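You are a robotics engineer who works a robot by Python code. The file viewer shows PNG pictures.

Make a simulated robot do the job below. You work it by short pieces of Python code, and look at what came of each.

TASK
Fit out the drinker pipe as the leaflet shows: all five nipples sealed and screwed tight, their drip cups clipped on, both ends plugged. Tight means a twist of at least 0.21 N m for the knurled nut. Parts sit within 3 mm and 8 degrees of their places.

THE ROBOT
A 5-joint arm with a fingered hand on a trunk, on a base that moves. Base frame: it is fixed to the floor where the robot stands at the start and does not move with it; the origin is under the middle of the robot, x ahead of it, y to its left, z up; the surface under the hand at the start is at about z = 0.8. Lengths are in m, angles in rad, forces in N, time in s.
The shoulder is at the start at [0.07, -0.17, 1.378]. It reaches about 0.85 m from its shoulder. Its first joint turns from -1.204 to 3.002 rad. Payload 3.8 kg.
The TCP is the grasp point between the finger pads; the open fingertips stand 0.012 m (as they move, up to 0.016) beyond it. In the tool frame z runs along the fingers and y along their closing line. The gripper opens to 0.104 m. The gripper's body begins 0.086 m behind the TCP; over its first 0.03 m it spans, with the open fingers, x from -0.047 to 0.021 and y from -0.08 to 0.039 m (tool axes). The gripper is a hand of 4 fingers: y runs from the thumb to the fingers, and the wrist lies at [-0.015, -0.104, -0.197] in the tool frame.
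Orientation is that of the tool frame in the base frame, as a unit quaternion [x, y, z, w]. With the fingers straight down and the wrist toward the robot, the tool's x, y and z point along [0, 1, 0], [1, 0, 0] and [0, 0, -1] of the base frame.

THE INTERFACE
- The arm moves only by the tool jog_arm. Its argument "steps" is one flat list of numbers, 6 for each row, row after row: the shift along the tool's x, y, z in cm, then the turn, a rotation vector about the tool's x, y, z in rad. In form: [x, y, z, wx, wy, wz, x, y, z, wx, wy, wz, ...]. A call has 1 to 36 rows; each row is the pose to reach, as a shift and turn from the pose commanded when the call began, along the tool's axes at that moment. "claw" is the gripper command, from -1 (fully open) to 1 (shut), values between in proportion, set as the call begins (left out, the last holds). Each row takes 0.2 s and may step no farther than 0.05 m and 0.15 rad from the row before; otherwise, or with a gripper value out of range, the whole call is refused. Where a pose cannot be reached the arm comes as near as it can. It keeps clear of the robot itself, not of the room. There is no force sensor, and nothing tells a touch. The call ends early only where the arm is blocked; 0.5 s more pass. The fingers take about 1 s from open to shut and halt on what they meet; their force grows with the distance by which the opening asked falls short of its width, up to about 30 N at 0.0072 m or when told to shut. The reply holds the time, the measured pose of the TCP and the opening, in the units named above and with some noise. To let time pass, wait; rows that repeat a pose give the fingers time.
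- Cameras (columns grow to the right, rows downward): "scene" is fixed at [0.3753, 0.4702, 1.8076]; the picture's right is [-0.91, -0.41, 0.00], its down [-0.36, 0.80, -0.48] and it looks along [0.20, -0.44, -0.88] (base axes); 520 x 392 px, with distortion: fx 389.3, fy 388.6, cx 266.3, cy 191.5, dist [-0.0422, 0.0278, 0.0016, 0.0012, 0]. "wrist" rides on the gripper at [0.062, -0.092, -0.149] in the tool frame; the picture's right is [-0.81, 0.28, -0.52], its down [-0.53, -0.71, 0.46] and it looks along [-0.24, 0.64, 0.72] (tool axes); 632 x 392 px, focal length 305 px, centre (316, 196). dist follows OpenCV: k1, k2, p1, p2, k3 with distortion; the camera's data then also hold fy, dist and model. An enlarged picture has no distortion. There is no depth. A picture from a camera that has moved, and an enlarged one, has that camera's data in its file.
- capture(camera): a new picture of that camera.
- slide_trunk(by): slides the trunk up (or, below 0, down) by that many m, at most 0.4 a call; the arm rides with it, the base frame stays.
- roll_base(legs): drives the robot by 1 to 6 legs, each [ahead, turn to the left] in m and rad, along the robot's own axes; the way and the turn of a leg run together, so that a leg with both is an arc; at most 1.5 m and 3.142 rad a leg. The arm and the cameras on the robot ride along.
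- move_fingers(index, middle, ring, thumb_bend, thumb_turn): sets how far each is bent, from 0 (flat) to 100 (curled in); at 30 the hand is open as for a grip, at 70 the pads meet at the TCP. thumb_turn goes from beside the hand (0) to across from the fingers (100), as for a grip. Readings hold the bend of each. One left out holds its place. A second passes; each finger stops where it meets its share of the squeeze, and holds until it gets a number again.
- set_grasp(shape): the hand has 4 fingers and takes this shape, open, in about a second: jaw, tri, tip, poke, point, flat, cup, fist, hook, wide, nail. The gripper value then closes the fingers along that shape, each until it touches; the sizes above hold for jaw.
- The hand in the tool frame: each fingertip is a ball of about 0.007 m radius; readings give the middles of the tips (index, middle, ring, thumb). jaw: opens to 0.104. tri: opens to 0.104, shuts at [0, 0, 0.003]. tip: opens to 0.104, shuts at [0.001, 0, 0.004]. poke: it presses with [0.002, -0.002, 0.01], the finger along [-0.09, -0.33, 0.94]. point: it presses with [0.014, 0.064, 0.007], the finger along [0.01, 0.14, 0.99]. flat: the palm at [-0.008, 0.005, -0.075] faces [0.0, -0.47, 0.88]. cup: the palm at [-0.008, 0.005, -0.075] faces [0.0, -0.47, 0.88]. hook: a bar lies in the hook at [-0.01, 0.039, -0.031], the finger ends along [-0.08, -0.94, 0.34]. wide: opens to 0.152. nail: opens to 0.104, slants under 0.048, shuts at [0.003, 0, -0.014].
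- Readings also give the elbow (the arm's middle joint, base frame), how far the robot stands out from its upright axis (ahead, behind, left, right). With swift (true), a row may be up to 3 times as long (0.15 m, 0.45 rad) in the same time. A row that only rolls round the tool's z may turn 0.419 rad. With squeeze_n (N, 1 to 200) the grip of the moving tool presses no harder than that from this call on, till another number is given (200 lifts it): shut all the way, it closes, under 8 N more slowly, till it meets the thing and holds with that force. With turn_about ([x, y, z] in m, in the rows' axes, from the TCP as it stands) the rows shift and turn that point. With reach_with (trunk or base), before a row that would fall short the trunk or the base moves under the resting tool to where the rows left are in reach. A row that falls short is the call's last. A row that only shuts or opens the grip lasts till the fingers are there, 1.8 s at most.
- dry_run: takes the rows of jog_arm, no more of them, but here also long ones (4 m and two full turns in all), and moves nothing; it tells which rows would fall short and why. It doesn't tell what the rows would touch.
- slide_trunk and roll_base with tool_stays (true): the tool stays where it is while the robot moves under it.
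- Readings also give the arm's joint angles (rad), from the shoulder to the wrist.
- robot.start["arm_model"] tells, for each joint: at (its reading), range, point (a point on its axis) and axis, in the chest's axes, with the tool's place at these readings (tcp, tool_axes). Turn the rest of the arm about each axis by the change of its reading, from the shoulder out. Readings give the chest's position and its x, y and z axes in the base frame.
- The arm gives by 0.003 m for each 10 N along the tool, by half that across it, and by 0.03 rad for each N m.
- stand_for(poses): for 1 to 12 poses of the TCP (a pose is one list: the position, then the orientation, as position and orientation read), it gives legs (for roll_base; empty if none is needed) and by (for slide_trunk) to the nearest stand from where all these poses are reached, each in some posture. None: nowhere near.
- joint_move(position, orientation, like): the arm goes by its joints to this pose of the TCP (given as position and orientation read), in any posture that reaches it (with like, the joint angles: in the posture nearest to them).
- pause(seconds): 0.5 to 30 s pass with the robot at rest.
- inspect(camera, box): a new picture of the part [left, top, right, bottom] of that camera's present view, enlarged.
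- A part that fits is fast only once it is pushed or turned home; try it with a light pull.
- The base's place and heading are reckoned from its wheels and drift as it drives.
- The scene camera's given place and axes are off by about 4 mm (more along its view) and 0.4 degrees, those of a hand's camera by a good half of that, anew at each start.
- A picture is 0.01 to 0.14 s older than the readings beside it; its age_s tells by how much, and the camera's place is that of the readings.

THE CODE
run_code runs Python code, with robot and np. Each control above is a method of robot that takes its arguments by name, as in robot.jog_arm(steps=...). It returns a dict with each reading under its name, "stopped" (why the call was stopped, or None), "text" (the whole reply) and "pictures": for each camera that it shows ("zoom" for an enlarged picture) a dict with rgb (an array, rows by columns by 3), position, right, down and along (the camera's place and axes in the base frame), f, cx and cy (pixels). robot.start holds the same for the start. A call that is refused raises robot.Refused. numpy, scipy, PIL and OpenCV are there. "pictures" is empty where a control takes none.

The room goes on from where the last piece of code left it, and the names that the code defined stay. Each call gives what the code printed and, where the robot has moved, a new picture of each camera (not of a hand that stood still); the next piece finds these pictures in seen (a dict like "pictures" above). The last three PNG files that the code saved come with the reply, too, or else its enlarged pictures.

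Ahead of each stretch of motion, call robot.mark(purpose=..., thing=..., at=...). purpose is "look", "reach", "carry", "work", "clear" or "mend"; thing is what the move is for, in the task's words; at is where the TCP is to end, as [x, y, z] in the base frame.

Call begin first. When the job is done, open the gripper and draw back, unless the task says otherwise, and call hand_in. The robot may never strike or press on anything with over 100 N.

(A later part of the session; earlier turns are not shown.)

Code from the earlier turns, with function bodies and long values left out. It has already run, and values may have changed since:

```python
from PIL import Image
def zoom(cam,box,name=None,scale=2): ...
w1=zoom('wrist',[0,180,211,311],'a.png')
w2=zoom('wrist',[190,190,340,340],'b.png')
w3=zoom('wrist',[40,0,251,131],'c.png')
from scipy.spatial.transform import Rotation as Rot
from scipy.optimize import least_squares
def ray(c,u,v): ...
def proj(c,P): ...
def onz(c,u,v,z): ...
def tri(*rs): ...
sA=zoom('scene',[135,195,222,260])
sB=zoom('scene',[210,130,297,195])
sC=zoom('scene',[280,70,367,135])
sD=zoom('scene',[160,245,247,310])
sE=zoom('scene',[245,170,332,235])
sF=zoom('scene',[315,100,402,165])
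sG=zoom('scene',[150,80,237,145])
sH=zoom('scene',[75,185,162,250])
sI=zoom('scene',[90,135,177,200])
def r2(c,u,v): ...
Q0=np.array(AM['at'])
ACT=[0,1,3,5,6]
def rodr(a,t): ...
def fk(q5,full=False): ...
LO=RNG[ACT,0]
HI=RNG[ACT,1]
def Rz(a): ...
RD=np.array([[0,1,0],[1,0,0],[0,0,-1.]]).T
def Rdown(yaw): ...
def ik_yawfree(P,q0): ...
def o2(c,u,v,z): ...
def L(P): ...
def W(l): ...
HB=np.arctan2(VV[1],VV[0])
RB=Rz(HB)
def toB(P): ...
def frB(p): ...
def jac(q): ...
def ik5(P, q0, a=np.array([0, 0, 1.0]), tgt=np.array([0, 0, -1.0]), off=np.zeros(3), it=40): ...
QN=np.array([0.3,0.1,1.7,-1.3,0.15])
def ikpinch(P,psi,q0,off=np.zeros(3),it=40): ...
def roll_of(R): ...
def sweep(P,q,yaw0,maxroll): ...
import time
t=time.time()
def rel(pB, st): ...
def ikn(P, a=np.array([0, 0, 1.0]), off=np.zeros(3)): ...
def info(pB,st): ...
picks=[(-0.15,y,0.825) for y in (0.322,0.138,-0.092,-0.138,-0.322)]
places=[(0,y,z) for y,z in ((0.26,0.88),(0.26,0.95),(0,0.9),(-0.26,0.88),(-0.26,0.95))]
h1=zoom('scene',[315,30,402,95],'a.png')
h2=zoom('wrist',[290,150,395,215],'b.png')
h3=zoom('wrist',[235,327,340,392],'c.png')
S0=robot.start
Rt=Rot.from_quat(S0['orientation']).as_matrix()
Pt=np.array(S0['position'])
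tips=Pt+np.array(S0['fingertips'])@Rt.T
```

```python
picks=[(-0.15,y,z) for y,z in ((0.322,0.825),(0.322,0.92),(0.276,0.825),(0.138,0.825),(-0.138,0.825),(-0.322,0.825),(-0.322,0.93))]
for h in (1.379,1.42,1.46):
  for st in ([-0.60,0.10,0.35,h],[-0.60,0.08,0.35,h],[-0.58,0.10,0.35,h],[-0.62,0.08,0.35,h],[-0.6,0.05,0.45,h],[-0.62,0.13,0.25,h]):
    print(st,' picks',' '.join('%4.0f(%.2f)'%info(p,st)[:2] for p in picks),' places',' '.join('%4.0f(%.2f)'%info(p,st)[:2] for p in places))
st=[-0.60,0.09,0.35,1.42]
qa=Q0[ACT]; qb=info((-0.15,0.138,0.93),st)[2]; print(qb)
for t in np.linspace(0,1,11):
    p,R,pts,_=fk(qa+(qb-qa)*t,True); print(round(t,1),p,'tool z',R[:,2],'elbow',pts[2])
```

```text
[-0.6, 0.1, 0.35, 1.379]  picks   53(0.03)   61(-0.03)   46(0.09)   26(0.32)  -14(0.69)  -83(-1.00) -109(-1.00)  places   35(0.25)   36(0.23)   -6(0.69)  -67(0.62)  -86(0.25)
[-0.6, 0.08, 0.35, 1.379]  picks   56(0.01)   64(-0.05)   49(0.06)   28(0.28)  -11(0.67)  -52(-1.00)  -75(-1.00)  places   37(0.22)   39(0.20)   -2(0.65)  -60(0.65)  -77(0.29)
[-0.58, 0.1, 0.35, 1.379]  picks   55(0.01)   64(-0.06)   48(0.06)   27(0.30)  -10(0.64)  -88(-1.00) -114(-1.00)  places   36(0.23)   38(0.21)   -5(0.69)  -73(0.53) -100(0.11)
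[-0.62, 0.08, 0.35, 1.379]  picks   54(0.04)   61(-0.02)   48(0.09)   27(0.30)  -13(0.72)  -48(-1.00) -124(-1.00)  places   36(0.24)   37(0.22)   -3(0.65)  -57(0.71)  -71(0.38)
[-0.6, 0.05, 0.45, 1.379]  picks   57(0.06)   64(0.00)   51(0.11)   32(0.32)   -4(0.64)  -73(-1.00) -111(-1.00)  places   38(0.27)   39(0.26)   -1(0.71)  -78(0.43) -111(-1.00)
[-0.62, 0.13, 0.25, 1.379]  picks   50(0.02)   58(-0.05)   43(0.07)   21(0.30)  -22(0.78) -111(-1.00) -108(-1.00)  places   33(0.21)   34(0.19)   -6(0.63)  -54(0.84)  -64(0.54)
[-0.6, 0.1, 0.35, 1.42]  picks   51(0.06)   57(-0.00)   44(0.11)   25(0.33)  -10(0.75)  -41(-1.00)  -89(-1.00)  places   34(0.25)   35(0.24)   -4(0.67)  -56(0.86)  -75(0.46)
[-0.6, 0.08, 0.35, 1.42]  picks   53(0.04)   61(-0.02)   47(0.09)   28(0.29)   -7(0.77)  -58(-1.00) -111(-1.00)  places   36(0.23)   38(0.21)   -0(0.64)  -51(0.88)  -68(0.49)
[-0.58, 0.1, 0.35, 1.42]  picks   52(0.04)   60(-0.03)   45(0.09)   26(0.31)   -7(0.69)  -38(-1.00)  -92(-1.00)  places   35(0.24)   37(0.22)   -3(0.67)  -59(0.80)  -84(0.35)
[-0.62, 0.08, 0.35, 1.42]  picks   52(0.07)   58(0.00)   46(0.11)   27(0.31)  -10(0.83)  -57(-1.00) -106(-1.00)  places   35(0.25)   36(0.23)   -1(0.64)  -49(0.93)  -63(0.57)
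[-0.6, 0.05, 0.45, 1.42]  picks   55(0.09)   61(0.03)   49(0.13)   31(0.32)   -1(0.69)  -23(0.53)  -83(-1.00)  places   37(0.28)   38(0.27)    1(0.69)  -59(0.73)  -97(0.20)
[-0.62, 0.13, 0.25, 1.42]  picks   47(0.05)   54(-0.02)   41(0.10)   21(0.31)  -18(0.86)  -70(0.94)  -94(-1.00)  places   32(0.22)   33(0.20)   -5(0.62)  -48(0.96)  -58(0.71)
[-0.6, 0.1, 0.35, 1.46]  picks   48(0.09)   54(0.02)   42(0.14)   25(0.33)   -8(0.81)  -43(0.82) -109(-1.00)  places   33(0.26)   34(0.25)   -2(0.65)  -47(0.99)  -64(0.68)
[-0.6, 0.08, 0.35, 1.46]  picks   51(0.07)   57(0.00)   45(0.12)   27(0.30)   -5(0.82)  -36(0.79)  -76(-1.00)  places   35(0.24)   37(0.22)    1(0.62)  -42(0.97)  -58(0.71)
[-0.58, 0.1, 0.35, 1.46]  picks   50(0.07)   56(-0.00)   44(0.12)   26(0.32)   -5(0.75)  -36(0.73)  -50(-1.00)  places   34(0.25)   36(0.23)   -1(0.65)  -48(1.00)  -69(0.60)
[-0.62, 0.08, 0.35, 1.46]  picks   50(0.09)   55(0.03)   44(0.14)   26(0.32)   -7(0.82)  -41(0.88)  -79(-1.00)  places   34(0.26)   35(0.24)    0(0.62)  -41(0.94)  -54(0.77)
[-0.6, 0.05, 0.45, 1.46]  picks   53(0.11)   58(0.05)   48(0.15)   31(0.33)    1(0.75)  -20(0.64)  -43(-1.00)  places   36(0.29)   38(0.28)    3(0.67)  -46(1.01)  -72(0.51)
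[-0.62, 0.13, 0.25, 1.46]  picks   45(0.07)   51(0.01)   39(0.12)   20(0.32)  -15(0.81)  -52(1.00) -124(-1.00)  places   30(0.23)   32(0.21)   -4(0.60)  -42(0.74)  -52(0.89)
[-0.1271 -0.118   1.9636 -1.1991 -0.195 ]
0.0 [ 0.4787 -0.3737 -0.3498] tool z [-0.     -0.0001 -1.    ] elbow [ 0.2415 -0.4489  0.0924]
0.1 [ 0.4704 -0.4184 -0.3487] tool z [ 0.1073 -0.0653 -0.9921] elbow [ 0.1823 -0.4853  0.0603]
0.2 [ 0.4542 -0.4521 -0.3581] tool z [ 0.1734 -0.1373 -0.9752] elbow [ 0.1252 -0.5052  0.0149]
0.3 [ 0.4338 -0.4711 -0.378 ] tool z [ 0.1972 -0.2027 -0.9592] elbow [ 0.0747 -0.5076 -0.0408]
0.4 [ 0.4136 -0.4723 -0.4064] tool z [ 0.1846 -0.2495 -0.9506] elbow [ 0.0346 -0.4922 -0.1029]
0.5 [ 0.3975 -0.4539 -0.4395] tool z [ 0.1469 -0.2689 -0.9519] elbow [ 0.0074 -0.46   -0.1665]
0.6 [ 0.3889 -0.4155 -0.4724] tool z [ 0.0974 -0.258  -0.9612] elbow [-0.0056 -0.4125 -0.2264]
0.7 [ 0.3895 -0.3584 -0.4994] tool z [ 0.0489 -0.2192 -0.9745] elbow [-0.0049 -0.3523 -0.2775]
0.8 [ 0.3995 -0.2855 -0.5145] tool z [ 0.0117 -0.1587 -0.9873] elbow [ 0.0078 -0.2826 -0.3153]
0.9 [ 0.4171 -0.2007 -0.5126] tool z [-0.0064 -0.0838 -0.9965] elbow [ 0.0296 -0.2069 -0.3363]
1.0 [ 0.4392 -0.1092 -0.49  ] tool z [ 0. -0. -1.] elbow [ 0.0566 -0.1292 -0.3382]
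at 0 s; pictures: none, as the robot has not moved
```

```python
class S: pass
S.r=robot.start; S.log=[]
def upd(r):
    S.r=r; S.log.append({k:v for k,v in r.items() if k not in('pictures','text')})
    if r.get('stopped'): print('STOPPED:',r['stopped'])
    return r
def meas(r=None):
    r=r or S.r; return np.array(r['position']),Rot.from_quat(r['orientation']).as_matrix()
def chest(r=None):
    r=r or S.r; A=np.array(r['chest axes']).T; U,_,Vt=np.linalg.svd(A); return np.array(r['chest position']),U@Vt
def qnow(r=None): return np.array((r or S.r)['joint angles'])[ACT]
def brief(r=None):
    r=r or S.r
    for k in ('time','position','orientation','grip_width','shape','bend','fingertips','joint angles','robot x, y, heading','chest position','chest axes'):
        if k in r: print(k,r[k])
# keep start views for calibration
START_W=[w1,w2,w3]; START_R={k:v for k,v in robot.start.items() if k!='pictures'}
SCN=dict(A=sA,B=sB,C=sC,D=sD,E=sE,F=sF,G=sG,H=sH,I=sI)
goal=frB([-0.60,0.11,0]); d=goal[:2]; a=np.arctan2(d[1],d[0]); dist=np.linalg.norm(d)
print(goal,a,dist,0.35+HB-a)
robot.mark(purpose='reach',thing='sealing ring',at=list(frB([-0.15,0.138,0.83])))
upd(robot.roll_base(legs=[[0,float(a)],[float(dist),0],[0,float(0.35+HB-a)]])); print(S.r['text'])
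upd(robot.slide_trunk(by=0.06))
upd(robot.set_grasp(shape='tri')); brief()
```

```text
[0.1276 0.2019 0.    ] 1.0073120786050431 0.23886439443516314 -1.0128451083711827
time: 7.0
position: [0.6018, -0.1855, 1.0274]
orientation: [0.715, 0.699, 0.0, 0.0]
grip_width: 0.1036
shape: jaw
bend: [30.0, 30.0, 30.0, 30.0, 97.0]
fingertips: [[0.0066, 0.0578, 0.0034], [-0.0108, 0.0595, 0.0042], [-0.0283, 0.0587, -0.0005], [0.0001, -0.0596, 0.0018]]
joint angles: [-0.927, 2.176, 0.0, 1.934, 0.0, -0.363, 2.176]
elbow: [0.3648, -0.2548, 1.4734]
trunk travel left (down, up): [-0.831, 0.109]
robot x, y, heading: [0.1292, 0.2019, -0.022]
stands out: [0.555, 0.272, 0.309, 0.524]
chest position: [0.1323, 0.1983, 1.3792]
chest axes: [[0.9998, -0.0222, -0.0004], [0.0222, 0.9998, -0.0001], [0.0004, 0.0001, 1.0]]
time 9.2
position [0.6018, -0.1856, 1.089]
orientation [0.715, 0.699, 0.0, 0.0]
grip_width 0.1019
shape tri
bend [31.0, 30.0, 93.0, 30.0, 97.0]
fingertips [[0.0074, 0.0579, 0.0032], [-0.0088, 0.0594, 0.0033], [-0.0253, -0.0058, -0.0505], [0.0006, -0.0601, 0.0022]]
joint angles [-0.927, 2.175, 0.0, 1.936, 0.0, -0.365, 2.175]
robot x, y, heading [0.1292, 0.2019, -0.021]
chest position [0.132, 0.1973, 1.4376]
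chest axes [[0.9998, -0.0215, 0.0], [0.0215, 0.9998, 0.0002], [0.0, -0.0002, 1.0]]
at 9 s; pictures: scene, wrist
```

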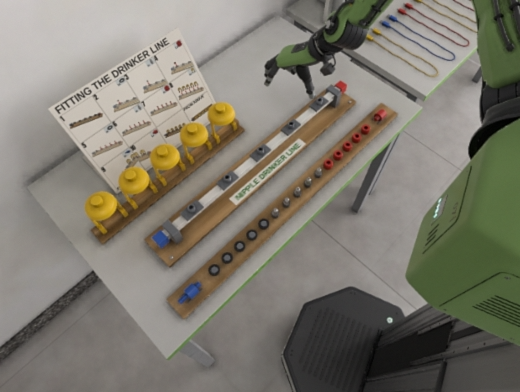

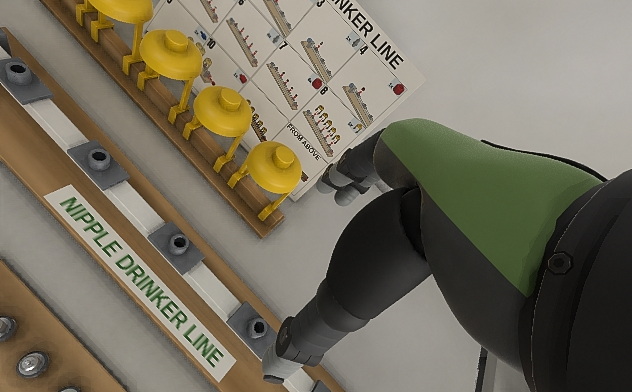

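```python
for i in range(3):
    r=robot.capture(camera='wrist'); p=r['pictures']['wrist']; print(p['position'],p['along'],[k for k in r if k not in('pictures',)])
l1=zoom('wrist',[180,0,420,150],'a.png')
l2=zoom('wrist',[180,30,300,105],'b.png')
l3=zoom('wrist',[200,110,330,240],'c.png')
```

```text
[ 0.5122 -0.1235  1.2377] [ 0.6381 -0.2574 -0.7257] ['stopped', 'text', 'taken']
[ 0.5122 -0.1235  1.2377] [ 0.6381 -0.2574 -0.7257] ['stopped', 'text', 'taken']
[ 0.5122 -0.1235  1.2377] [ 0.6381 -0.2574 -0.7257] ['stopped', 'text', 'taken']
at 9 s; pictures: a.png, b.png, c.png
```

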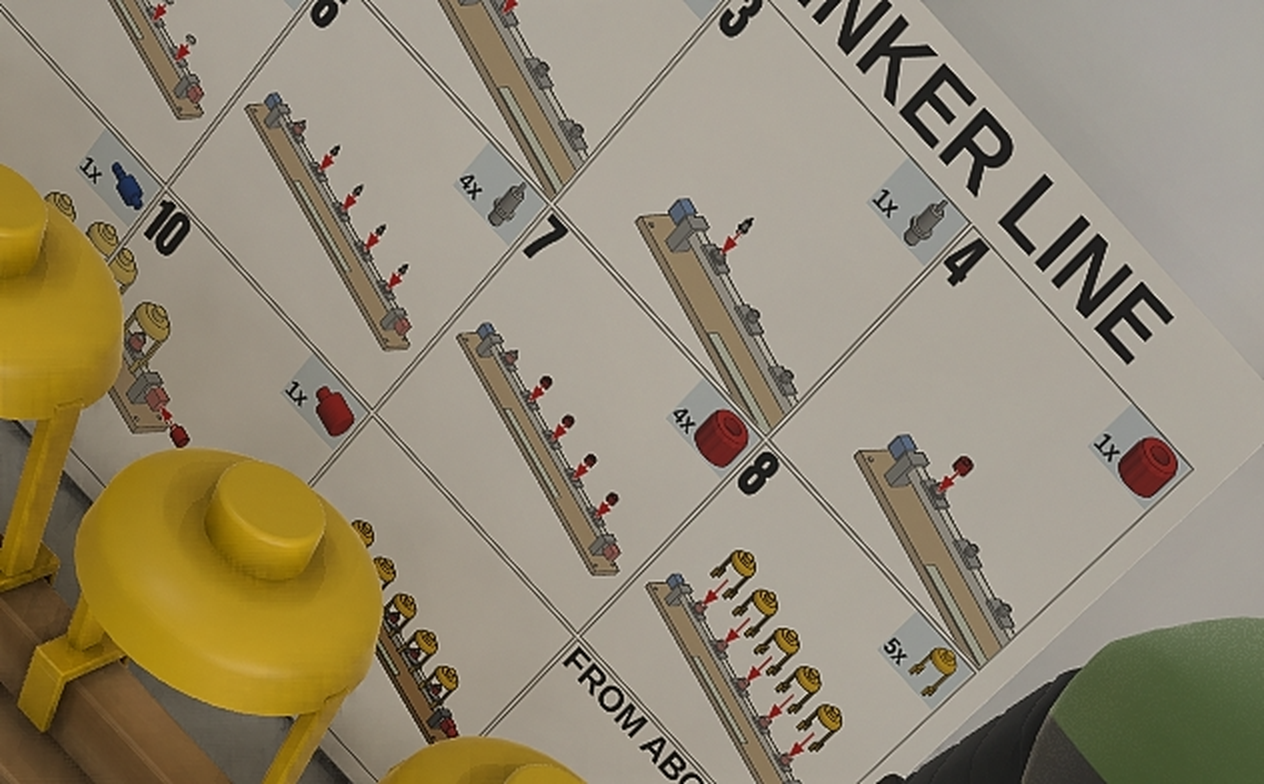

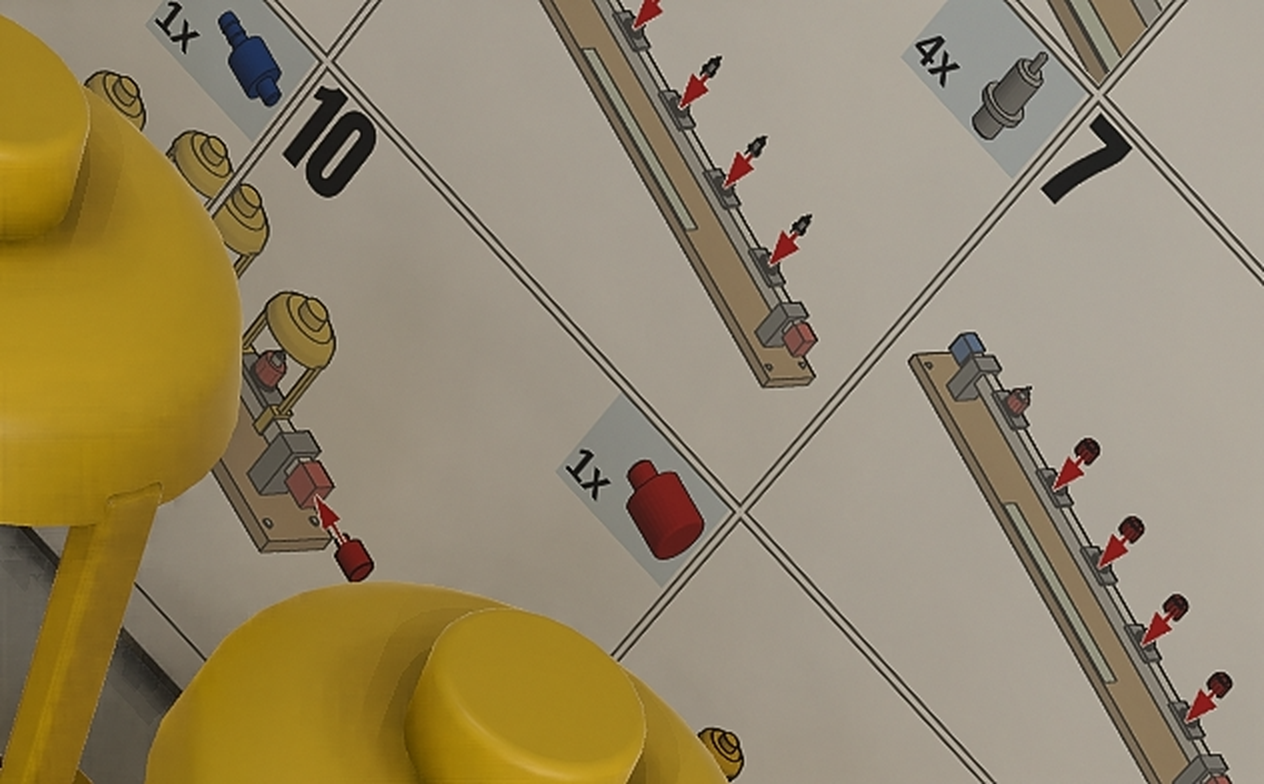

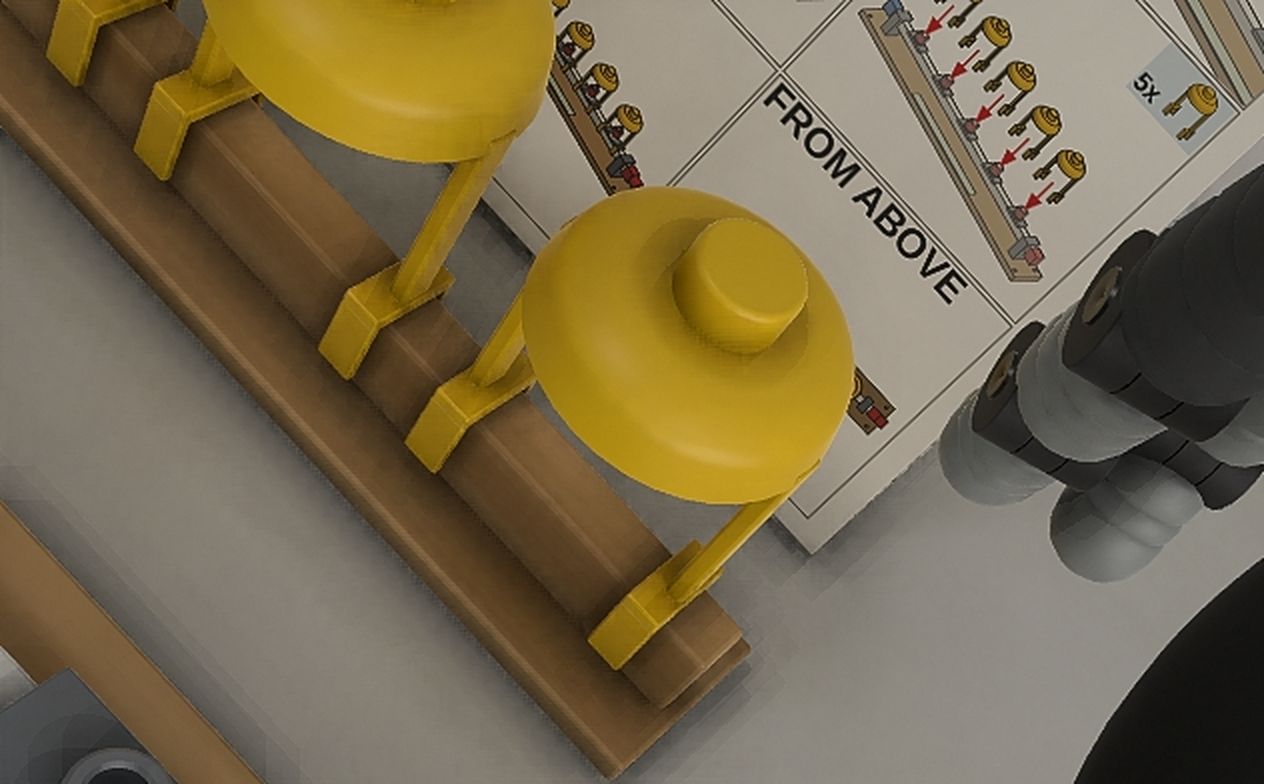

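```python
from scipy import ndimage as ndi
def orth(M):
    U,_,Vt=np.linalg.svd(M); return U@Vt
def campose(p):   # given pose, in bench frame: R (cols right,down,along), t
    return RB.T@orth(np.stack([p['right'],p['down'],p['along']],1)), toB(p['position'])
def pj(pose,im,P):
    d=(np.asarray(P,float)-pose[1])@pose[0]
    return np.stack([im['cx']+im['f']*d[...,0]/d[...,2],im['cy']+im['f']*d[...,1]/d[...,2]],-1)
def samp(im,uv,order=1):
    a=im['rgb'].astype(np.float32)
    return np.stack([ndi.map_coordinates(a[...,c],[uv[...,1]-.5,uv[...,0]-.5],order=order,cval=np.nan) for c in range(3)],-1)
def rect(pose,im,C,half=0.03,n=400):
    g=(np.arange(n)+.5)/n*2*half-half
    P=np.stack([C[0]-g[:,None]+0*g[None,:],C[1]-g[None,:]+0*g[:,None],np.full((n,n),C[2])],-1)
    return np.nan_to_num(samp(im,pj(pose,im,P))).clip(0,255).astype(np.uint8)
SIZE={'scene':(520,392),'wrist':(632,392)}
FULL={'wrist':dict(f=304.7,cx=316.,cy=196.),'scene':dict(f=389.3,cx=266.3,cy=191.5)}
def zoom_at(cam,pose,P,k=6.0):
    Wd,H=SIZE[cam]; d=(np.asarray(P,float)-pose[1])@pose[0]
    if d[2]<=0: return None
    x,y=d[0]/d[2],d[1]/d[2]
    if cam=='scene':
        r2_=x*x+y*y; s=1-0.0422*r2_+0.0278*r2_**2; x*=s;y*=s
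    u=FULL[cam]['cx']+FULL[cam]['f']*x; v=FULL[cam]['cy']+FULL[cam]['f']*y
    if not(0<u<Wd and 0<v<H): return None
    w,h=Wd/k,H/k
    l=min(max(u-w/2,0),Wd-w); t=min(max(v-h/2,0),H-h)
    return robot.inspect(camera=cam,box=[float(l),float(t),float(l+w),float(t+h)])['pictures']['zoom']
def grid(img,half,step=0.005):
    n=img.shape[0]; o=img.copy()
    for g in np.arange(-np.floor(half/step),np.floor(half/step)+1)*step:
        i=int((g+half)/(2*half)*n); 
        if 0<=i<n:
            L_=12 if abs(g)<1e-9 else 6
            o[i,:L_]=o[i,-L_:]=o[:L_,i]=o[-L_:,i]=(0,255,0)
    o[n//2-1:n//2+1,n//2-1:n//2+1]=(0,255,0); return o
def save(name,*rows):
    rows=[np.hstack(r) if isinstance(r,(list,tuple)) else r for r in rows]
    w=max(r.shape[1] for r in rows); Image.fromarray(np.vstack([np.pad(r,((0,0),(0,w-r.shape[1]),(0,0))) for r in rows])).save(name)
SP0=campose(sA); WP=campose(l1)
t=time.time()
ims=[]
for C in ((0,0,0.89),(-0.15,0.276,0.826),(-0.15,-0.046,0.845),(-0.15,-0.23,0.829)):
    ims.append(grid(rect(SP0,zoom_at('scene',SP0,C),C,0.025,300),0.025))
ims2=[]
for C in ((0,0,0.89),(0,-0.13,0.89),(0,0.13,0.89),(-0.15,-0.046,0.845)):
    ims2.append(grid(rect(WP,zoom_at('wrist',WP,C),C,0.025,300),0.025))
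print(time.time()-t)
save('a.png',ims,ims2)
```

```text
Traceback (most recent call last):
  File "code19", line 48, in <module>
    ims2.append(grid(rect(WP,zoom_at('wrist',WP,C),C,0.025,300),0.025))
                     ~~~~^^^^^^^^^^^^^^^^^^^^^^^^^^^^^^^^^^^^^^
  File "code19", line 16, in rect
    return np.nan_to_num(samp(im,pj(pose,im,P))).clip(0,255).astype(np.uint8)
                                 ~~^^^^^^^^^^^
  File "code19", line 9, in pj
    return np.stack([im['cx']+im['f']*d[...,0]/d[...,2],im['cy']+im['f']*d[...,1]/d[...,2]],-1)
                     ~~^^^^^^
TypeError: 'NoneType' object is not subscriptable
at 9 s; pictures: 067_zoom.png, 068_zoom.png, 069_zoom.png
```

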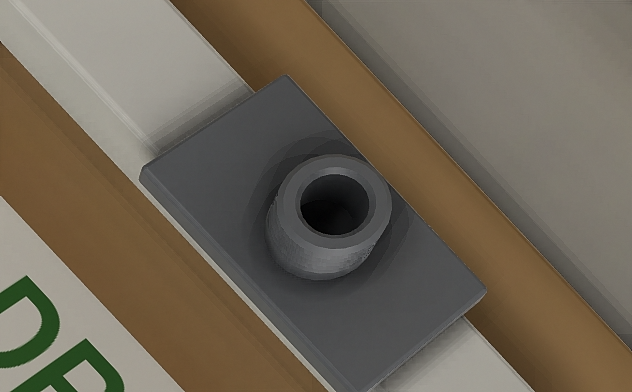

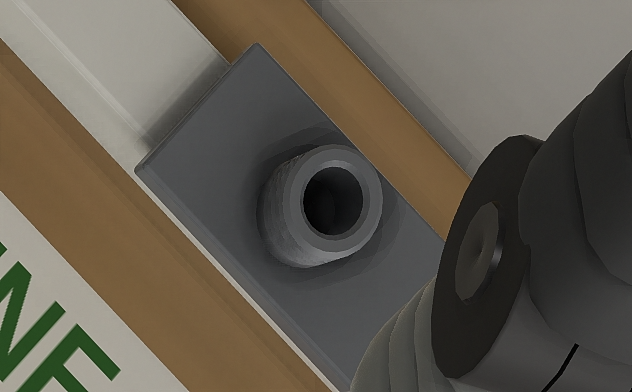

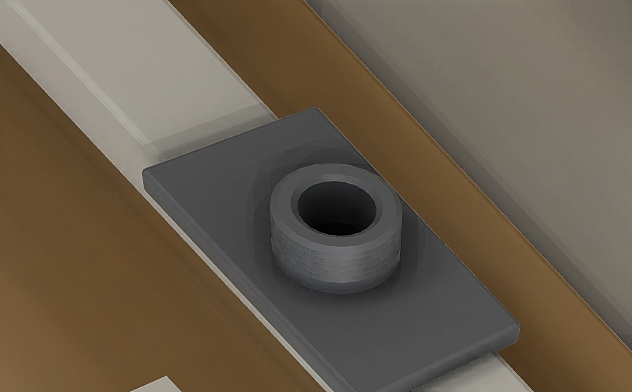

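```python
C=(-0.15,0.0,0.845); zn=zoom_at('wrist',WP,C)
ims2.append(grid(rect(WP,zn,C,0.025,300),0.025))
save('a.png',ims,ims2); save('b.png',zn['rgb'])
```

```text
at 9 s; pictures: a.png, b.png
```

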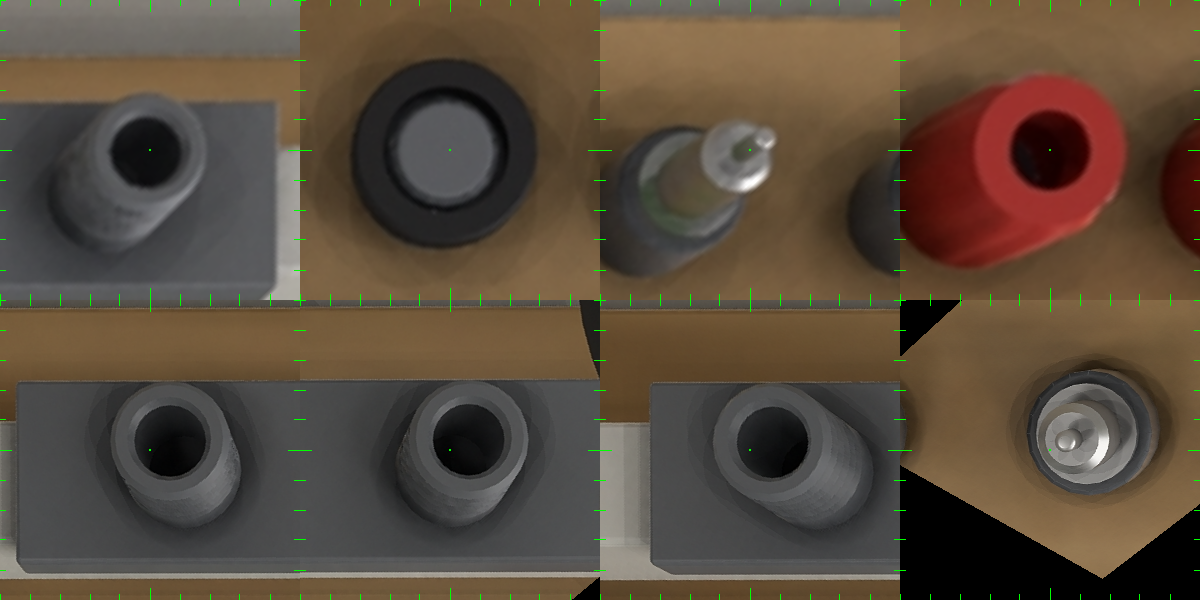

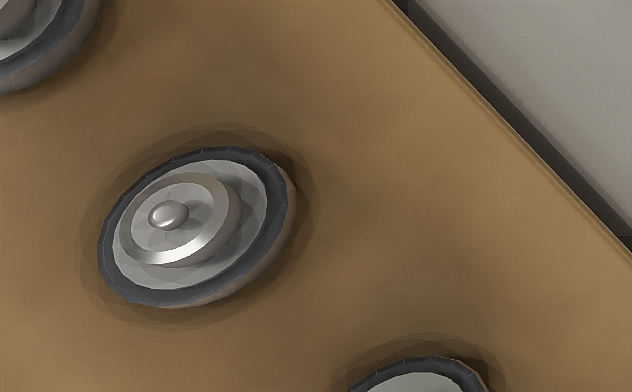

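```python
def basis(n):
    n=np.asarray(n,float); n=n/np.linalg.norm(n); a=np.array([1.,0,0]) if abs(n[0])<0.9 else np.array([0,1.,0])
    a=a-n*(a@n); a/=np.linalg.norm(a); return a,np.cross(n,a)
LUM=np.array([.33,.34,.33]); RED=np.array([1.,0,0])
def edges(pose,im,C,r,pol,win=0.0015,n=72,ch=LUM,thr=4,arc=None,nrm=(0,0,1),sig=0.00012):
    a,b=basis(nrm); th=np.linspace(0,2*np.pi,n,endpoint=False) if arc is None else np.linspace(arc[0],arc[1],n)
    rr=np.arange(-win,win,0.00004)+r
    D=np.cos(th)[:,None]*a+np.sin(th)[:,None]*b
    P=np.asarray(C)+D[:,None,:]*rr[None,:,None]
    I=samp(im,pj(pose,im,P))@ch
    ok=~np.isnan(I).any(1); I=np.nan_to_num(I)
    G=ndi.gaussian_filter1d(I,sig/0.00004,axis=1,order=1,mode='nearest')*pol*(sig/0.00004)*2.5
    k=G[:,2:-2].argmax(1)+2; i=np.arange(n); g=G[i,k]
    dn=G[i,k-1]-2*g+G[i,k+1]; sub=np.where(dn<0,0.5*(G[i,k-1]-G[i,k+1])/np.minimum(dn,-1e-9),0)
    ok&=(g>thr)&(k>2)&(k<len(rr)-3)
    Pe=np.asarray(C)+D*(rr[k]+sub*0.00004)[:,None]
    return Pe[ok]
def fitc(P,r=None,tol=0.00025,C0=None):
    xy=P[:,:2]; best=None; rg=np.random.default_rng(1)
    for _ in range(150):
        s=xy[rg.choice(len(xy),3,replace=False)]
        A=2*(s[1:]-s[0]); 
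        if abs(np.linalg.det(A))<1e-9: continue
        c=np.linalg.solve(A,(s[1:]**2).sum(1)-(s[0]**2).sum()); rad=np.linalg.norm(s[0]-c)
        if r is not None and abs(rad-r)>0.0007: continue
        inl=np.abs(np.linalg.norm(xy-c,axis=1)-rad)<tol
        if best is None or inl.sum()>best[0].sum(): best=(inl,c,rad)
    if best is None: return None
    inl,c,rad=best
    for _ in range(2):
        s=least_squares(lambda p:(np.linalg.norm(xy[inl]-p[:2],axis=1)-p[2])*1e3,np.r_[c,rad],x_scale=1e-3); c,rad=s.x[:2],s.x[2]
        inl=np.abs(np.linalg.norm(xy-c,axis=1)-rad)<tol
    return c,rad,inl
def findc(pose,im,C,r,pol,search=0.005,**kw):
    # coarse search then fine fit; returns centre (on plane z), radius, inlier points
    C=np.array(C,float); ch=kw.get('ch',LUM); arc=kw.get('arc')
    th=np.linspace(0,2*np.pi,36,endpoint=False) if arc is None else np.linspace(*arc,36); D=np.stack([np.cos(th),np.sin(th),0*th],1)
    if search>0:
        g=np.arange(-search,search+1e-9,0.0004); O=np.stack(np.meshgrid(g,g,indexing='ij'),-1).reshape(-1,2); O=np.c_[O,np.zeros(len(O))]
        I=[samp(im,pj(pose,im,C+O[:,None,:]+D[None]*(r+s)))@ch for s in (-0.0005,0.0005)]
        sc=np.nan_to_num(np.clip((I[1]-I[0])*pol,-25,25)).mean(1); C=C+O[sc.argmax()]
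    for win in (0.0012,0.0008):
        P=edges(pose,im,C,r,pol,win=win,**kw)
        if len(P)<12: return None
        f=fitc(P,r)
        if f is None: return None
        C=np.r_[f[0],C[2]]
    return C,f[1],P[f[2]]
def tonorm(pose,P):
    d=(P-pose[1])@pose[0]; return d[:,:2]/d[:,2:]
def hit(pose,xy,z):
    d=np.c_[xy,np.ones(len(xy))]@pose[0].T; return pose[1]+d*((z-pose[1][2])/d[:,2:])
# model: name -> [centre, radius, polarity, channel]
M={}
for i in range(5):
    M['seat%d'%(i+1)]=[np.array([0,0.26-0.13*i,0.889]),0.0059,1,LUM]
    M['nut%d'%(i+1)]=[np.array([-0.15,-0.138-0.046*i,0.829]),0.00665,1,RED]
    M['peg%d'%(i+1)]=[np.array([-0.15,0.322-0.046*i,0.825]),0.0082,-1,LUM]
def observe(cam,pose,names,ims=None,search=0.005,verbose=True):
    out={}
    for nme in names:
        C,r,pol,ch=M[nme][:4]
        if ims is None: im=zoom_at(cam,pose,C)
        else:
            im=None
            for c in ims:
                u=pj(pose,c,C); 
                if 10<u[0]<c['rgb'].shape[1]-10 and 10<u[1]<c['rgb'].shape[0]-10: im=c;break
        if im is None: continue
        f=findc(pose,im,C,r,pol,search=search,ch=ch,sig=0.00025 if cam=='scene' else 0.00012)
        if f is None or len(f[2])<30: continue
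        out[nme]=tonorm(pose,f[2])
        if verbose: print('  ',nme,'d mm',np.round((f[0]-C)[:2]*1e3,2),'r',round(f[1]*1e3,2),'n',len(f[2]))
    return out
t=time.time()
print('scene'); OBS_S=observe('scene',SP0,list(M))
print('wrist now'); o1=observe('wrist',WP,list(M))
WP0=campose(w1); print('wrist start'); o0=observe('wrist',WP0,list(M),ims=[w1,w2,w3,robot.start['pictures']['wrist']])
print(time.time()-t); save('a.png',np.zeros((8,8,3),np.uint8))
```

```text
scene
   seat1 d mm [0.13 0.21] r 5.95 n 71
   nut1 d mm [0.17 0.25] r 6.65 n 72
   peg1 d mm [0.5  0.25] r 7.98 n 64
   seat2 d mm [0.19 0.22] r 5.93 n 72
   nut2 d mm [0.04 0.  ] r 6.66 n 72
   peg2 d mm [0.33 0.44] r 7.99 n 65
   seat3 d mm [0.03 0.15] r 5.91 n 72
   nut3 d mm [-0.05 -0.03] r 6.65 n 72
   peg3 d mm [0.24 0.65] r 8.01 n 66
   seat4 d mm [-0.01 -0.38] r 5.88 n 72
   nut4 d mm [-0.14 -0.25] r 6.65 n 72
   peg4 d mm [0.32 0.64] r 8.06 n 70
   seat5 d mm [-0.13 -0.7 ] r 5.87 n 72
   nut5 d mm [-0.17 -0.37] r 6.64 n 72
   peg5 d mm [0.07 0.73] r 8.06 n 68
wrist now
   seat1 d mm [ 1.44 -3.43] r 5.94 n 72
   seat2 d mm [ 1.65 -3.22] r 5.94 n 72
   seat3 d mm [ 1.86 -3.18] r 5.94 n 72
   seat4 d mm [ 2.09 -3.32] r 5.95 n 72
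wrist start
   nut1 d mm [-0.77 -0.16] r 6.79 n 72
   nut2 d mm [-0.77 -0.4 ] r 6.79 n 71
   seat3 d mm [0.13 0.63] r 5.94 n 71
   nut3 d mm [-0.71 -0.67] r 6.76 n 49
   seat4 d mm [0.37 0.05] r 5.86 n 50
   nut4 d mm [-1.02 -1.02] r 6.51 n 58
   seat5 d mm [ 0.4  -0.74] r 5.98 n 66
19.57749915122986
at 9 s; pictures: a.png
```

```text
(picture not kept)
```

```python
HE_R0=orth(Rt.T@np.stack([w1['right'],w1['down'],w1['along']],1)); HE_t0=np.array([0.062,-0.092,-0.149])
HE_R0=orth(RD.T@np.stack([w1['right'],w1['down'],w1['along']],1))
S.HE=(HE_R0.copy(),HE_t0.copy())
S.q=Q0[ACT].copy(); S.cmd=fk(S.q)
S.CB=(Rz(-0.0218-HB),toB([0.132,0.198,1.438])+np.array([-0.0018,0.0033,0]))
print(S.CB[1],np.degrees(-0.0218-HB))
def c2b(p,R=None):
    return S.CB[0]@p+S.CB[1] if R is None else (S.CB[0]@p+S.CB[1],S.CB[0]@R)
def b2c(p): return S.CB[0].T@(np.asarray(p,float)-S.CB[1])
def toolB(): return c2b(*S.cmd)
def campred():
    p,R=toolB(); return R@S.HE[0],p+R@S.HE[1]
def rows_of(qs):
    p0,R0=S.cmd; out=[]
    for q in qs:
        p,R=fk(q); out+=list(R0.T@(p-p0)*100)+list(Rot.from_matrix(R0.T@R).as_rotvec())
    return [float(round(v,5)) for v in out]
def resample(qs,v=0.04,w=0.125,v0=0.012,v1=0.008,acc=0.012,jmax=0.22,vend=None):
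    qs=np.array(qs); PS=[fk(q) for q in qs]
    dp=np.array([np.linalg.norm(PS[i+1][0]-PS[i][0]) for i in range(len(qs)-1)])
    da=np.array([Rot.from_matrix(PS[i][1].T@PS[i+1][1]).magnitude() for i in range(len(qs)-1)])
    dj=np.abs(np.diff(qs,axis=0)).max(1)
    ds=np.maximum(np.maximum(dp,da*0.04/w),dj*0.04/jmax)+1e-9; s=np.r_[0,np.cumsum(ds)]; sm=(s[1:]+s[:-1])/2
    vv=np.minimum(v,np.minimum(np.sqrt(v0**2+2*acc*sm),np.sqrt(v1**2+2*acc*(s[-1]-sm))))
    if vend is not None:  # (length, speed) of a slow last stretch
        vv=np.minimum(vv,np.sqrt(vend[1]**2+2*acc*np.maximum(s[-1]-sm-vend[0],0)))
    tt=np.r_[0,np.cumsum(ds/vv)]; n=max(1,int(np.ceil(tt[-1])))
    T=np.linspace(0,tt[-1],n+1)[1:]
    return np.stack([np.interp(T,tt,qs[:,k]) for k in range(5)],1)
def check(qs):
    qs=np.array(qs); m=min((qs-LO).min(),(HI-qs).min()); assert m>0.004,('joint margin',m,qs[np.argmin(np.minimum(qs-LO,HI-qs).min(1))]); return m
def dry(qs):
    r=robot.dry_run(steps=rows_of(qs)); return r.get('would fall short')
def jog(qs,claw=None,sq=None,test=True):
    qs=np.array(qs); check(qs)
    for i in range(0,len(qs),36):
        part=qs[i:i+36]
        if test:
            d=dry(part)
            if d: raise RuntimeError('dry: '+d)
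        kw=dict(steps=rows_of(part))
        if i==0 and claw is not None: kw['claw']=float(claw)
        if i==0 and sq is not None: kw['squeeze_n']=float(sq)
        r=upd(robot.jog_arm(**kw))
        S.q=part[-1].copy(); S.cmd=fk(S.q); S.log[-1]['qcmd']=S.q.copy()
        if r['stopped']: raise RuntimeError('stopped: '+str(r['stopped']))
    return r
def clawfor(w): return 1-2*w/0.104
def poly(pts,rad=0.03,ds=0.004):
    pts=[np.array(p,float) for p in pts]; out=[pts[0]]
    def line(a,b):
        n=max(1,int(np.ceil(np.linalg.norm(b-a)/ds))); return [a+(b-a)*t for t in np.linspace(0,1,n+1)[1:]]
    for i in range(1,len(pts)-1):
        a,b,c=pts[i-1],pts[i],pts[i+1]; la,lc=np.linalg.norm(a-b),np.linalg.norm(c-b)
        r_=rad[i-1] if hasattr(rad,'__len__') else rad
        ra=min(r_,np.linalg.norm(out[-1]-b)); rc=min(r_,lc*(0.5 if i<len(pts)-2 else 1))
        p0=b+(a-b)/la*ra; p2=b+(c-b)/lc*rc
        out+=line(out[-1],p0)
        for t in np.linspace(0,1,max(4,int((ra+rc)/ds)))[1:]: out.append((1-t)**2*p0+2*t*(1-t)*b+t*t*p2)
    return np.array(out+line(out[-1],pts[-1]))
ZT=np.array([0,0,1.]); DOWN=np.array([0,0,-1.])
def path_free(ptsB,off=np.zeros(3),a=ZT,rad=0.03,q=None):
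    # off rides along the bench points; tool axis a ends up vertical, yaw free
    q=(S.q if q is None else q).copy(); p,R=fk(q); P=poly([c2b(p+R@off)]+list(ptsB),rad)
    d0=R@a; d1=S.CB[0].T@DOWN; qs=[q]
    for i in range(1,len(P)):
        t=i/(len(P)-1); t=t*t*(3-2*t); d=d0*(1-t)+d1*t; d/=np.linalg.norm(d)
        q,e,_=ik5(b2c(P[i]),q,a=a,tgt=d,off=off); assert e<1e-5,('ik',P[i],e); qs.append(q)
    return np.array(qs)
def yawB(q=None):
    R=S.CB[0]@fk(S.q if q is None else q)[1]; return np.degrees(np.arctan2(R[1,1],R[0,1]))
for p in ((-0.15,0.322,0.825),(-0.15,0.322,0.86),(-0.15,0.322,0.9),(-0.15,0.30,0.86),(0,0.26,0.9),(0,-0.26,0.9),(-0.15,-0.138,0.83)):
    q,e,y=ikn(b2c(p)); print(p,q,round(yawB(q),1),e<1e-5)
qmid=ikn(b2c((-0.15,0.16,0.945)))[0]
qs1=np.array([S.q+(qmid-S.q)*t for t in np.linspace(0,1,100)])
qs2=path_free([(-0.15,0.29,0.90),(-0.15,0.322,0.862)],q=qmid)
qs=resample(np.vstack([qs1,qs2[1:]])); print(len(qs),check(qs),dry(qs[:36]))
print(np.array([c2b(fk(q)[0]) for q in qs]))
```

```text
[-0.5963  0.1111  1.438 ] 19.121494089713675
(-0.15, 0.322, 0.825) [ 0.1442 -0.3303  1.134  -0.7187 -0.5621] 48.7 True
(-0.15, 0.322, 0.86) [ 0.1129 -0.3554  1.2979 -0.8654 -0.6116] 50.8 True
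(-0.15, 0.322, 0.9) [ 0.0994 -0.3838  1.4521 -1.0247 -0.6673] 53.6 True
(-0.15, 0.3, 0.86) [ 0.0705 -0.331   1.3658 -0.8746 -0.5686] 47.5 True
(0, 0.26, 0.9) [ 0.4211 -0.1502  1.0836 -0.8758 -0.2285] 33.2 True
(0, -0.26, 0.9) [ 0.1457  0.6255  1.1766 -1.1549  1.2972] -57.5 True
(-0.15, -0.138, 0.83) [-0.3857  0.5021  1.6012 -0.699   0.8349] -10.6 True
22 0.04460463076781357 row 17, 18, 19, 20, 21, 22 (row 17: the arm would meet the robot's body; short by 0.014 m and 0.035 rad; no clear posture reaches the last pose from here; with reach_with the robot looks for a place from which the rows are in reach)
[[-0.0178 -0.1025  1.0896]
 [-0.0151 -0.1314  1.0887]
 [-0.0189 -0.165   1.0801]
 [-0.0302 -0.1893  1.0627]
 [-0.0467 -0.2004  1.038 ]
 [-0.066  -0.1955  1.0083]
 [-0.0841 -0.1759  0.9797]
 [-0.0987 -0.1475  0.9568]
 [-0.1103 -0.1142  0.9395]
 [-0.1196 -0.0779  0.9274]
 [-0.127  -0.04    0.9201]
 [-0.133  -0.0013  0.9171]
 [-0.138   0.0377  0.9181]
 [-0.1422  0.0766  0.9228]
 [-0.1459  0.1149  0.931 ]
 [-0.1493  0.1524  0.9423]
 [-0.15    0.1895  0.9348]
 [-0.15    0.2267  0.9219]
 [-0.15    0.2639  0.909 ]
 [-0.15    0.2954  0.8909]
 [-0.15    0.313   0.8727]
 [-0.15    0.322   0.862 ]]
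at 9 s; pictures: scene, wrist
```

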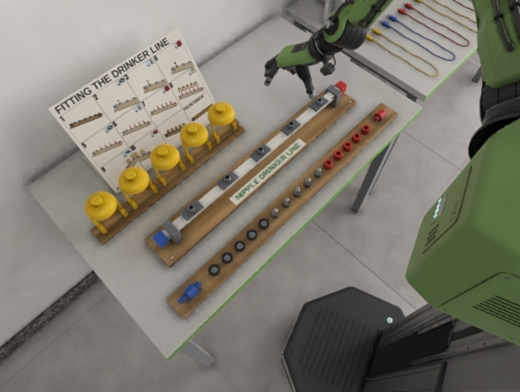

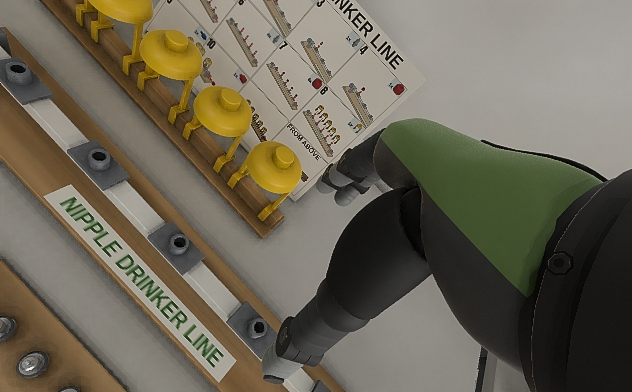

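```python
import re
def first_fail(qs):
    d=dry(qs)
    if not d: return None,None
    return int(re.match(r'row (\d+)',d).group(1)),d
t=time.time()
for j1,j4 in ((-0.3,1.5),(-0.1,1.5),(0.1,1.3),(0.2,1.3),(0.3,1.2),(0.4,1.2),(0.5,1.1),(0.6,1.1),(0.8,1.1)):
    qa=np.array([j1,0.1,j4,-0.9,0.1]); pre=[S.q+(qa-S.q)*t_ for t_ in np.linspace(0,1,13)[1:]]
    sw=[np.array([j1,j2,j4,-0.9,j2*1.6]) for j2 in np.arange(0.06,-0.401,-0.02)]
    k,d=first_fail(pre+sw)
    print(j1,'first bad j2',None if k is None else (round(sw[k-13][1],2) if k>12 else 'pre%d'%k), '' if d is None else d[d.find('(')+1:][:70])
print(time.time()-t)
```

```text
-0.3 first bad j2 -0.18 row 25: the arm would meet the robot's body; short by 0.006 m and 0.01
-0.1 first bad j2 -0.2 row 26: the arm would meet the robot's body; short by 0.013 m and 0.03
0.1 first bad j2 -0.18 row 25: the arm would meet the robot's body; short by 0.003 m and 0.0 
0.2 first bad j2 -0.18 row 25: the arm would meet the robot's body; short by 0.006 m and 0.01
0.3 first bad j2 -0.18 row 25: the arm would meet the robot's body; short by 0.008 m and 0.01
0.4 first bad j2 -0.2 row 26: the arm would meet the robot's body; short by 0.006 m and 0.01
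0.5 first bad j2 -0.24 row 28: the arm would meet the robot's body; short by 0.012 m and 0.03
0.6 first bad j2 -0.26 row 29: the arm would meet the robot's body; short by 0.004 m and 0.01
0.8 first bad j2 -0.32 row 32: the arm would meet the robot's body; short by 0.007 m and 0.01
7.940097332000732
at 9 s; pictures: scene, wrist
```

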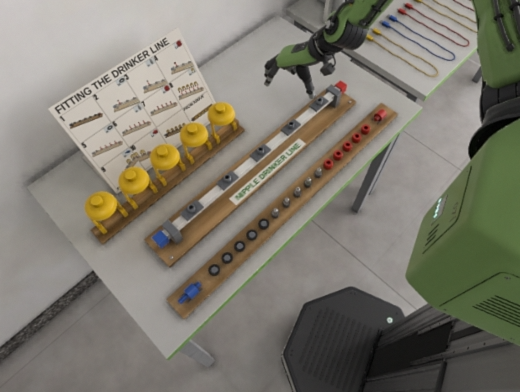

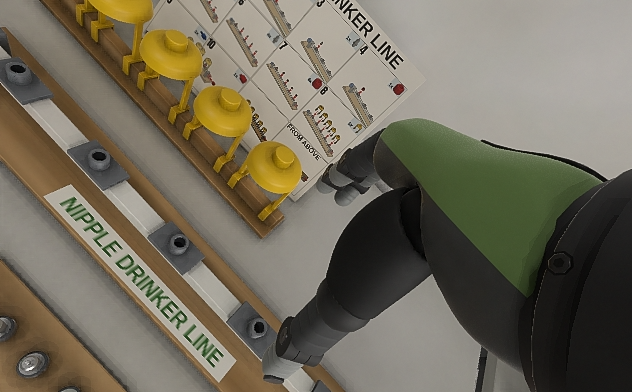

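```python
def j2min(j1): return np.interp(j1,[0.3,0.4,0.5,0.6,0.8,1.2],[-0.16,-0.18,-0.21,-0.245,-0.30,-0.39])
def margin(q): 
    q=np.asarray(q); return min((q-LO).min(),(HI-q).min(),q[1]-j2min(q[0]))
def check(qs):
    ms=[margin(q) for q in qs]; m=min(ms); assert m>0.0,('joint margin',m,qs[int(np.argmin(ms))]); return m
def info(pB,st,**kw):
    q,e,y=ikn(rel(pB,st),**kw); return (np.degrees(y+st[2]),margin(q) if e<1e-5 else -1,q)
def cell(x,y,zs,st):
    r=[info((x,y,z),st) for z in zs]; m=min(v[1] for v in r)
    return '%4.0f(%.2f)'%(r[0][0],m) if m>0 else '     -    '
def table(sts):
    print(' '*34+' '.join('%10s'%s for s in ('ring1','ring2','ring3','ring4','ring5','nip5','nut1','nut5','seat1','seat2','seat3','seat4','seat5')))
    for st in sts:
        print('%-34s'%np.round(st,3).tolist()+' '.join([cell(-0.15,y,(0.828,0.87),st) for y in (0.322,0.276,0.23,0.184,0.138,-0.092,-0.138,-0.322)]+[cell(0,y,(0.88,0.94),st) for y in (0.26,0.13,0,-0.13,-0.26)]))
bx,by=S.CB[1][:2]
table([[bx,by,th,h] for h in (1.438,1.485) for th in (0.1,0.334,0.45,0.55,0.65,0.75)])
table([[bx_,by_,th,1.47] for bx_,by_,th in ((-0.55,0.4,0),(-0.5,0.42,0),(-0.55,0.3,0.2),(-0.55,0.2,0.45),(-0.55,0.1,0.65),(-0.55,0.0,0.85),(-0.55,-0.05,1.0),(-0.55,-0.1,1.2))])
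```

```text
ring1      ring2      ring3      ring4      ring5       nip5       nut1       nut5      seat1      seat2      seat3      seat4      seat5
[-0.596, 0.111, 0.1, 1.438]            -          -          -          -          -       -7(0.35)  -13(0.44)  -44(0.71)      -          -        3(0.19)  -15(0.39)  -35(0.57)
[-0.596, 0.111, 0.334, 1.438]          -          -          -          -       24(0.08)   -5(0.57)  -10(0.66)      -       33(0.02)   16(0.20)   -3(0.42)  -25(0.62)  -53(0.62)
[-0.596, 0.111, 0.45, 1.438]           -          -       35(0.02)   29(0.10)   24(0.19)   -1(0.62)   -5(0.56)      -       30(0.12)   13(0.31)   -7(0.54)  -32(0.64)  -82(0.35)
[-0.596, 0.111, 0.55, 1.438]           -       40(0.03)   35(0.11)   29(0.20)   24(0.28)    6(0.48)    5(0.38)      -       27(0.21)   10(0.41)  -10(0.64)      -          -    
[-0.596, 0.111, 0.65, 1.438]        44(0.06)   39(0.13)   34(0.20)   30(0.28)   25(0.37)   17(0.31)   20(0.23)      -       24(0.30)    7(0.52)  -15(0.63)      -          -    
[-0.596, 0.111, 0.75, 1.438]        44(0.15)   39(0.22)   35(0.29)   31(0.38)   27(0.47)   32(0.19)   36(0.15)      -       22(0.40)    4(0.62)      -          -          -    
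[-0.596, 0.111, 0.1, 1.485]            -          -          -          -          -       -6(0.32)  -12(0.40)  -39(0.65)      -          -        4(0.19)  -14(0.37)  -31(0.56)
[-0.596, 0.111, 0.334, 1.485]          -          -          -       29(0.01)   23(0.09)   -3(0.51)   -8(0.59)      -       32(0.04)   16(0.20)   -1(0.39)  -20(0.58)  -43(0.73)
[-0.596, 0.111, 0.45, 1.485]           -          -       34(0.03)   29(0.11)   24(0.19)    1(0.60)   -4(0.64)      -       30(0.13)   14(0.30)   -4(0.50)  -24(0.68)  -56(0.59)
[-0.596, 0.111, 0.55, 1.485]           -       39(0.05)   34(0.12)   29(0.19)   25(0.27)    6(0.58)    3(0.52)      -       27(0.21)   12(0.39)   -6(0.59)  -30(0.72)  -90(0.16)
[-0.596, 0.111, 0.65, 1.485]        44(0.07)   39(0.13)   35(0.20)   30(0.27)   26(0.35)   13(0.46)   12(0.40)      -       25(0.29)   10(0.48)   -8(0.68)      -          -    
[-0.596, 0.111, 0.75, 1.485]        44(0.15)   39(0.21)   35(0.28)   31(0.35)   28(0.42)   23(0.35)   24(0.31)      -       23(0.38)    8(0.58)  -11(0.77)      -          -    
                                       ring1      ring2      ring3      ring4      ring5       nip5       nut1       nut5      seat1      seat2      seat3      seat4      seat5
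[-0.55, 0.4, 0.0, 1.47]                -        4(0.09)   -2(0.19)   -8(0.28)  -14(0.37)  -49(0.68)  -58(0.72)      -        2(0.13)  -16(0.34)  -34(0.52)      -          -    
[-0.5, 0.42, 0.0, 1.47]              7(0.02)    1(0.13)   -4(0.24)   -9(0.34)  -15(0.43)  -53(0.74)  -65(0.77)      -       -1(0.17)  -20(0.40)  -40(0.58)  -58(0.57)      -    
[-0.55, 0.3, 0.2, 1.47]                -       18(0.04)   12(0.15)    7(0.24)    2(0.34)  -29(0.73)  -38(0.77)      -       12(0.15)   -6(0.37)  -26(0.58)  -50(0.72)      -    
[-0.55, 0.2, 0.45, 1.47]               -       32(0.05)   27(0.14)   22(0.23)   17(0.33)    2(0.42)   -1(0.38)      -       21(0.21)    4(0.44)  -15(0.66)      -     -105(0.07)
[-0.55, 0.1, 0.65, 1.47]               -       44(0.05)   39(0.12)   35(0.20)   31(0.29)   23(0.32)   24(0.26)   16(0.24)   30(0.25)   15(0.46)   -2(0.69)      -          -    
[-0.55, 0.0, 0.85, 1.47]            57(0.05)   53(0.09)   49(0.15)   46(0.21)   42(0.28)   38(0.31)   40(0.22)   43(0.14)   37(0.30)   23(0.48)   10(0.70)      -          -    
[-0.55, -0.05, 1.0, 1.47]           60(0.13)   56(0.17)   53(0.22)   50(0.27)   48(0.33)   48(0.27)   52(0.18)   57(0.08)   38(0.38)   26(0.55)   15(0.69)      -          -    
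[-0.55, -0.1, 1.2, 1.47]            60(0.26)   58(0.29)   56(0.33)   54(0.38)   53(0.43)   63(0.20)   67(0.12)   71(0.03)   36(0.51)   26(0.67)      -       61(0.16)      -
at 9 s; pictures: none, as the robot has not moved
```

```python
VIEWS=[dict(pose=WP0,obs=o0,q=Q0[ACT].copy(),stand=0),dict(pose=WP,obs=o1,q=S.q.copy(),stand=1)]
def odoCB(r=None):
    p,R=chest(r); return Rz(np.arctan2(R[1,0],R[0,0])-HB),toB(p)
def base(legs):
    R0,p0=odoCB(); r=upd(robot.roll_base(legs=[[float(a),float(b)] for a,b in legs])); R1,p1=odoCB()
    dp=R0.T@(p1-p0); dp[2]=0
    S.CB=(S.CB[0]@R0.T@R1,S.CB[1]+S.CB[0]@dp); S.stand=getattr(S,'stand',1)+1
    print('stand',S.CB[1],'heading',np.arctan2(S.CB[0][1,0],S.CB[0][0,0]))
def trunk(by):
    upd(robot.slide_trunk(by=float(by))); S.CB=(S.CB[0],S.CB[1]+np.array([0,0,by]))
def mark(purpose,thing,pB): robot.mark(purpose=purpose,thing=thing,at=[float(v) for v in frB(pB)])
mark('reach','sealing ring',(-0.15,0.322,0.828))
base([[0,0.32]]); trunk(0.04)
qmid=ikn(b2c((-0.14,0.25,0.95)))[0]
qs1=np.array([S.q+(qmid-S.q)*t for t in np.linspace(0,1,100)])
qs2=path_free([(-0.15,0.315,0.915),(-0.15,0.322,0.866)],q=qmid)
qs=resample(np.vstack([qs1,qs2[1:]])); print(len(qs),check(qs),dry(qs[:36]))
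P=np.array([c2b(fk(q)[0]) for q in qs]); print(P[::2]); 
assert P[:-6,2].min()>0.915
jog(qs,claw=clawfor(0.046)); brief()
```

```text
stand [-0.5956  0.1133  1.438 ] heading 0.6485201689305696
19 0.06780745871587526 None
[[ 0.0222  0.0904  1.1307]
 [ 0.0488  0.0291  1.1257]
 [ 0.0395 -0.0194  1.081 ]
 [-0.     -0.0073  1.0172]
 [-0.0404  0.0438  0.9731]
 [-0.0769  0.1096  0.9493]
 [-0.1102  0.181   0.9427]
 [-0.1405  0.2531  0.9483]
 [-0.1495  0.3134  0.9046]
 [-0.15    0.322   0.866 ]]
time 16.5
position [0.6239, 0.2388, 0.8671]
orientation [0.545, 0.839, -0.003, 0.0]
grip_width 0.0461
shape tri
bend [52.0, 52.0, 95.0, 53.0, 100.0]
fingertips [[0.0093, 0.0299, 0.0037], [-0.0083, 0.0294, 0.0039], [-0.0255, -0.0063, -0.0553], [-0.0001, -0.031, 0.0026]]
joint angles [0.021, -0.091, 0.0, 1.381, 0.0, -0.766, -0.152]
robot x, y, heading [0.1327, 0.1967, 0.298]
chest position [0.1315, 0.1979, 1.4796]
chest axes [[0.9573, 0.2892, -0.0002], [-0.2892, 0.9573, 0.0], [0.0002, 0.0, 1.0]]
at 16 s; pictures: scene, wrist
```

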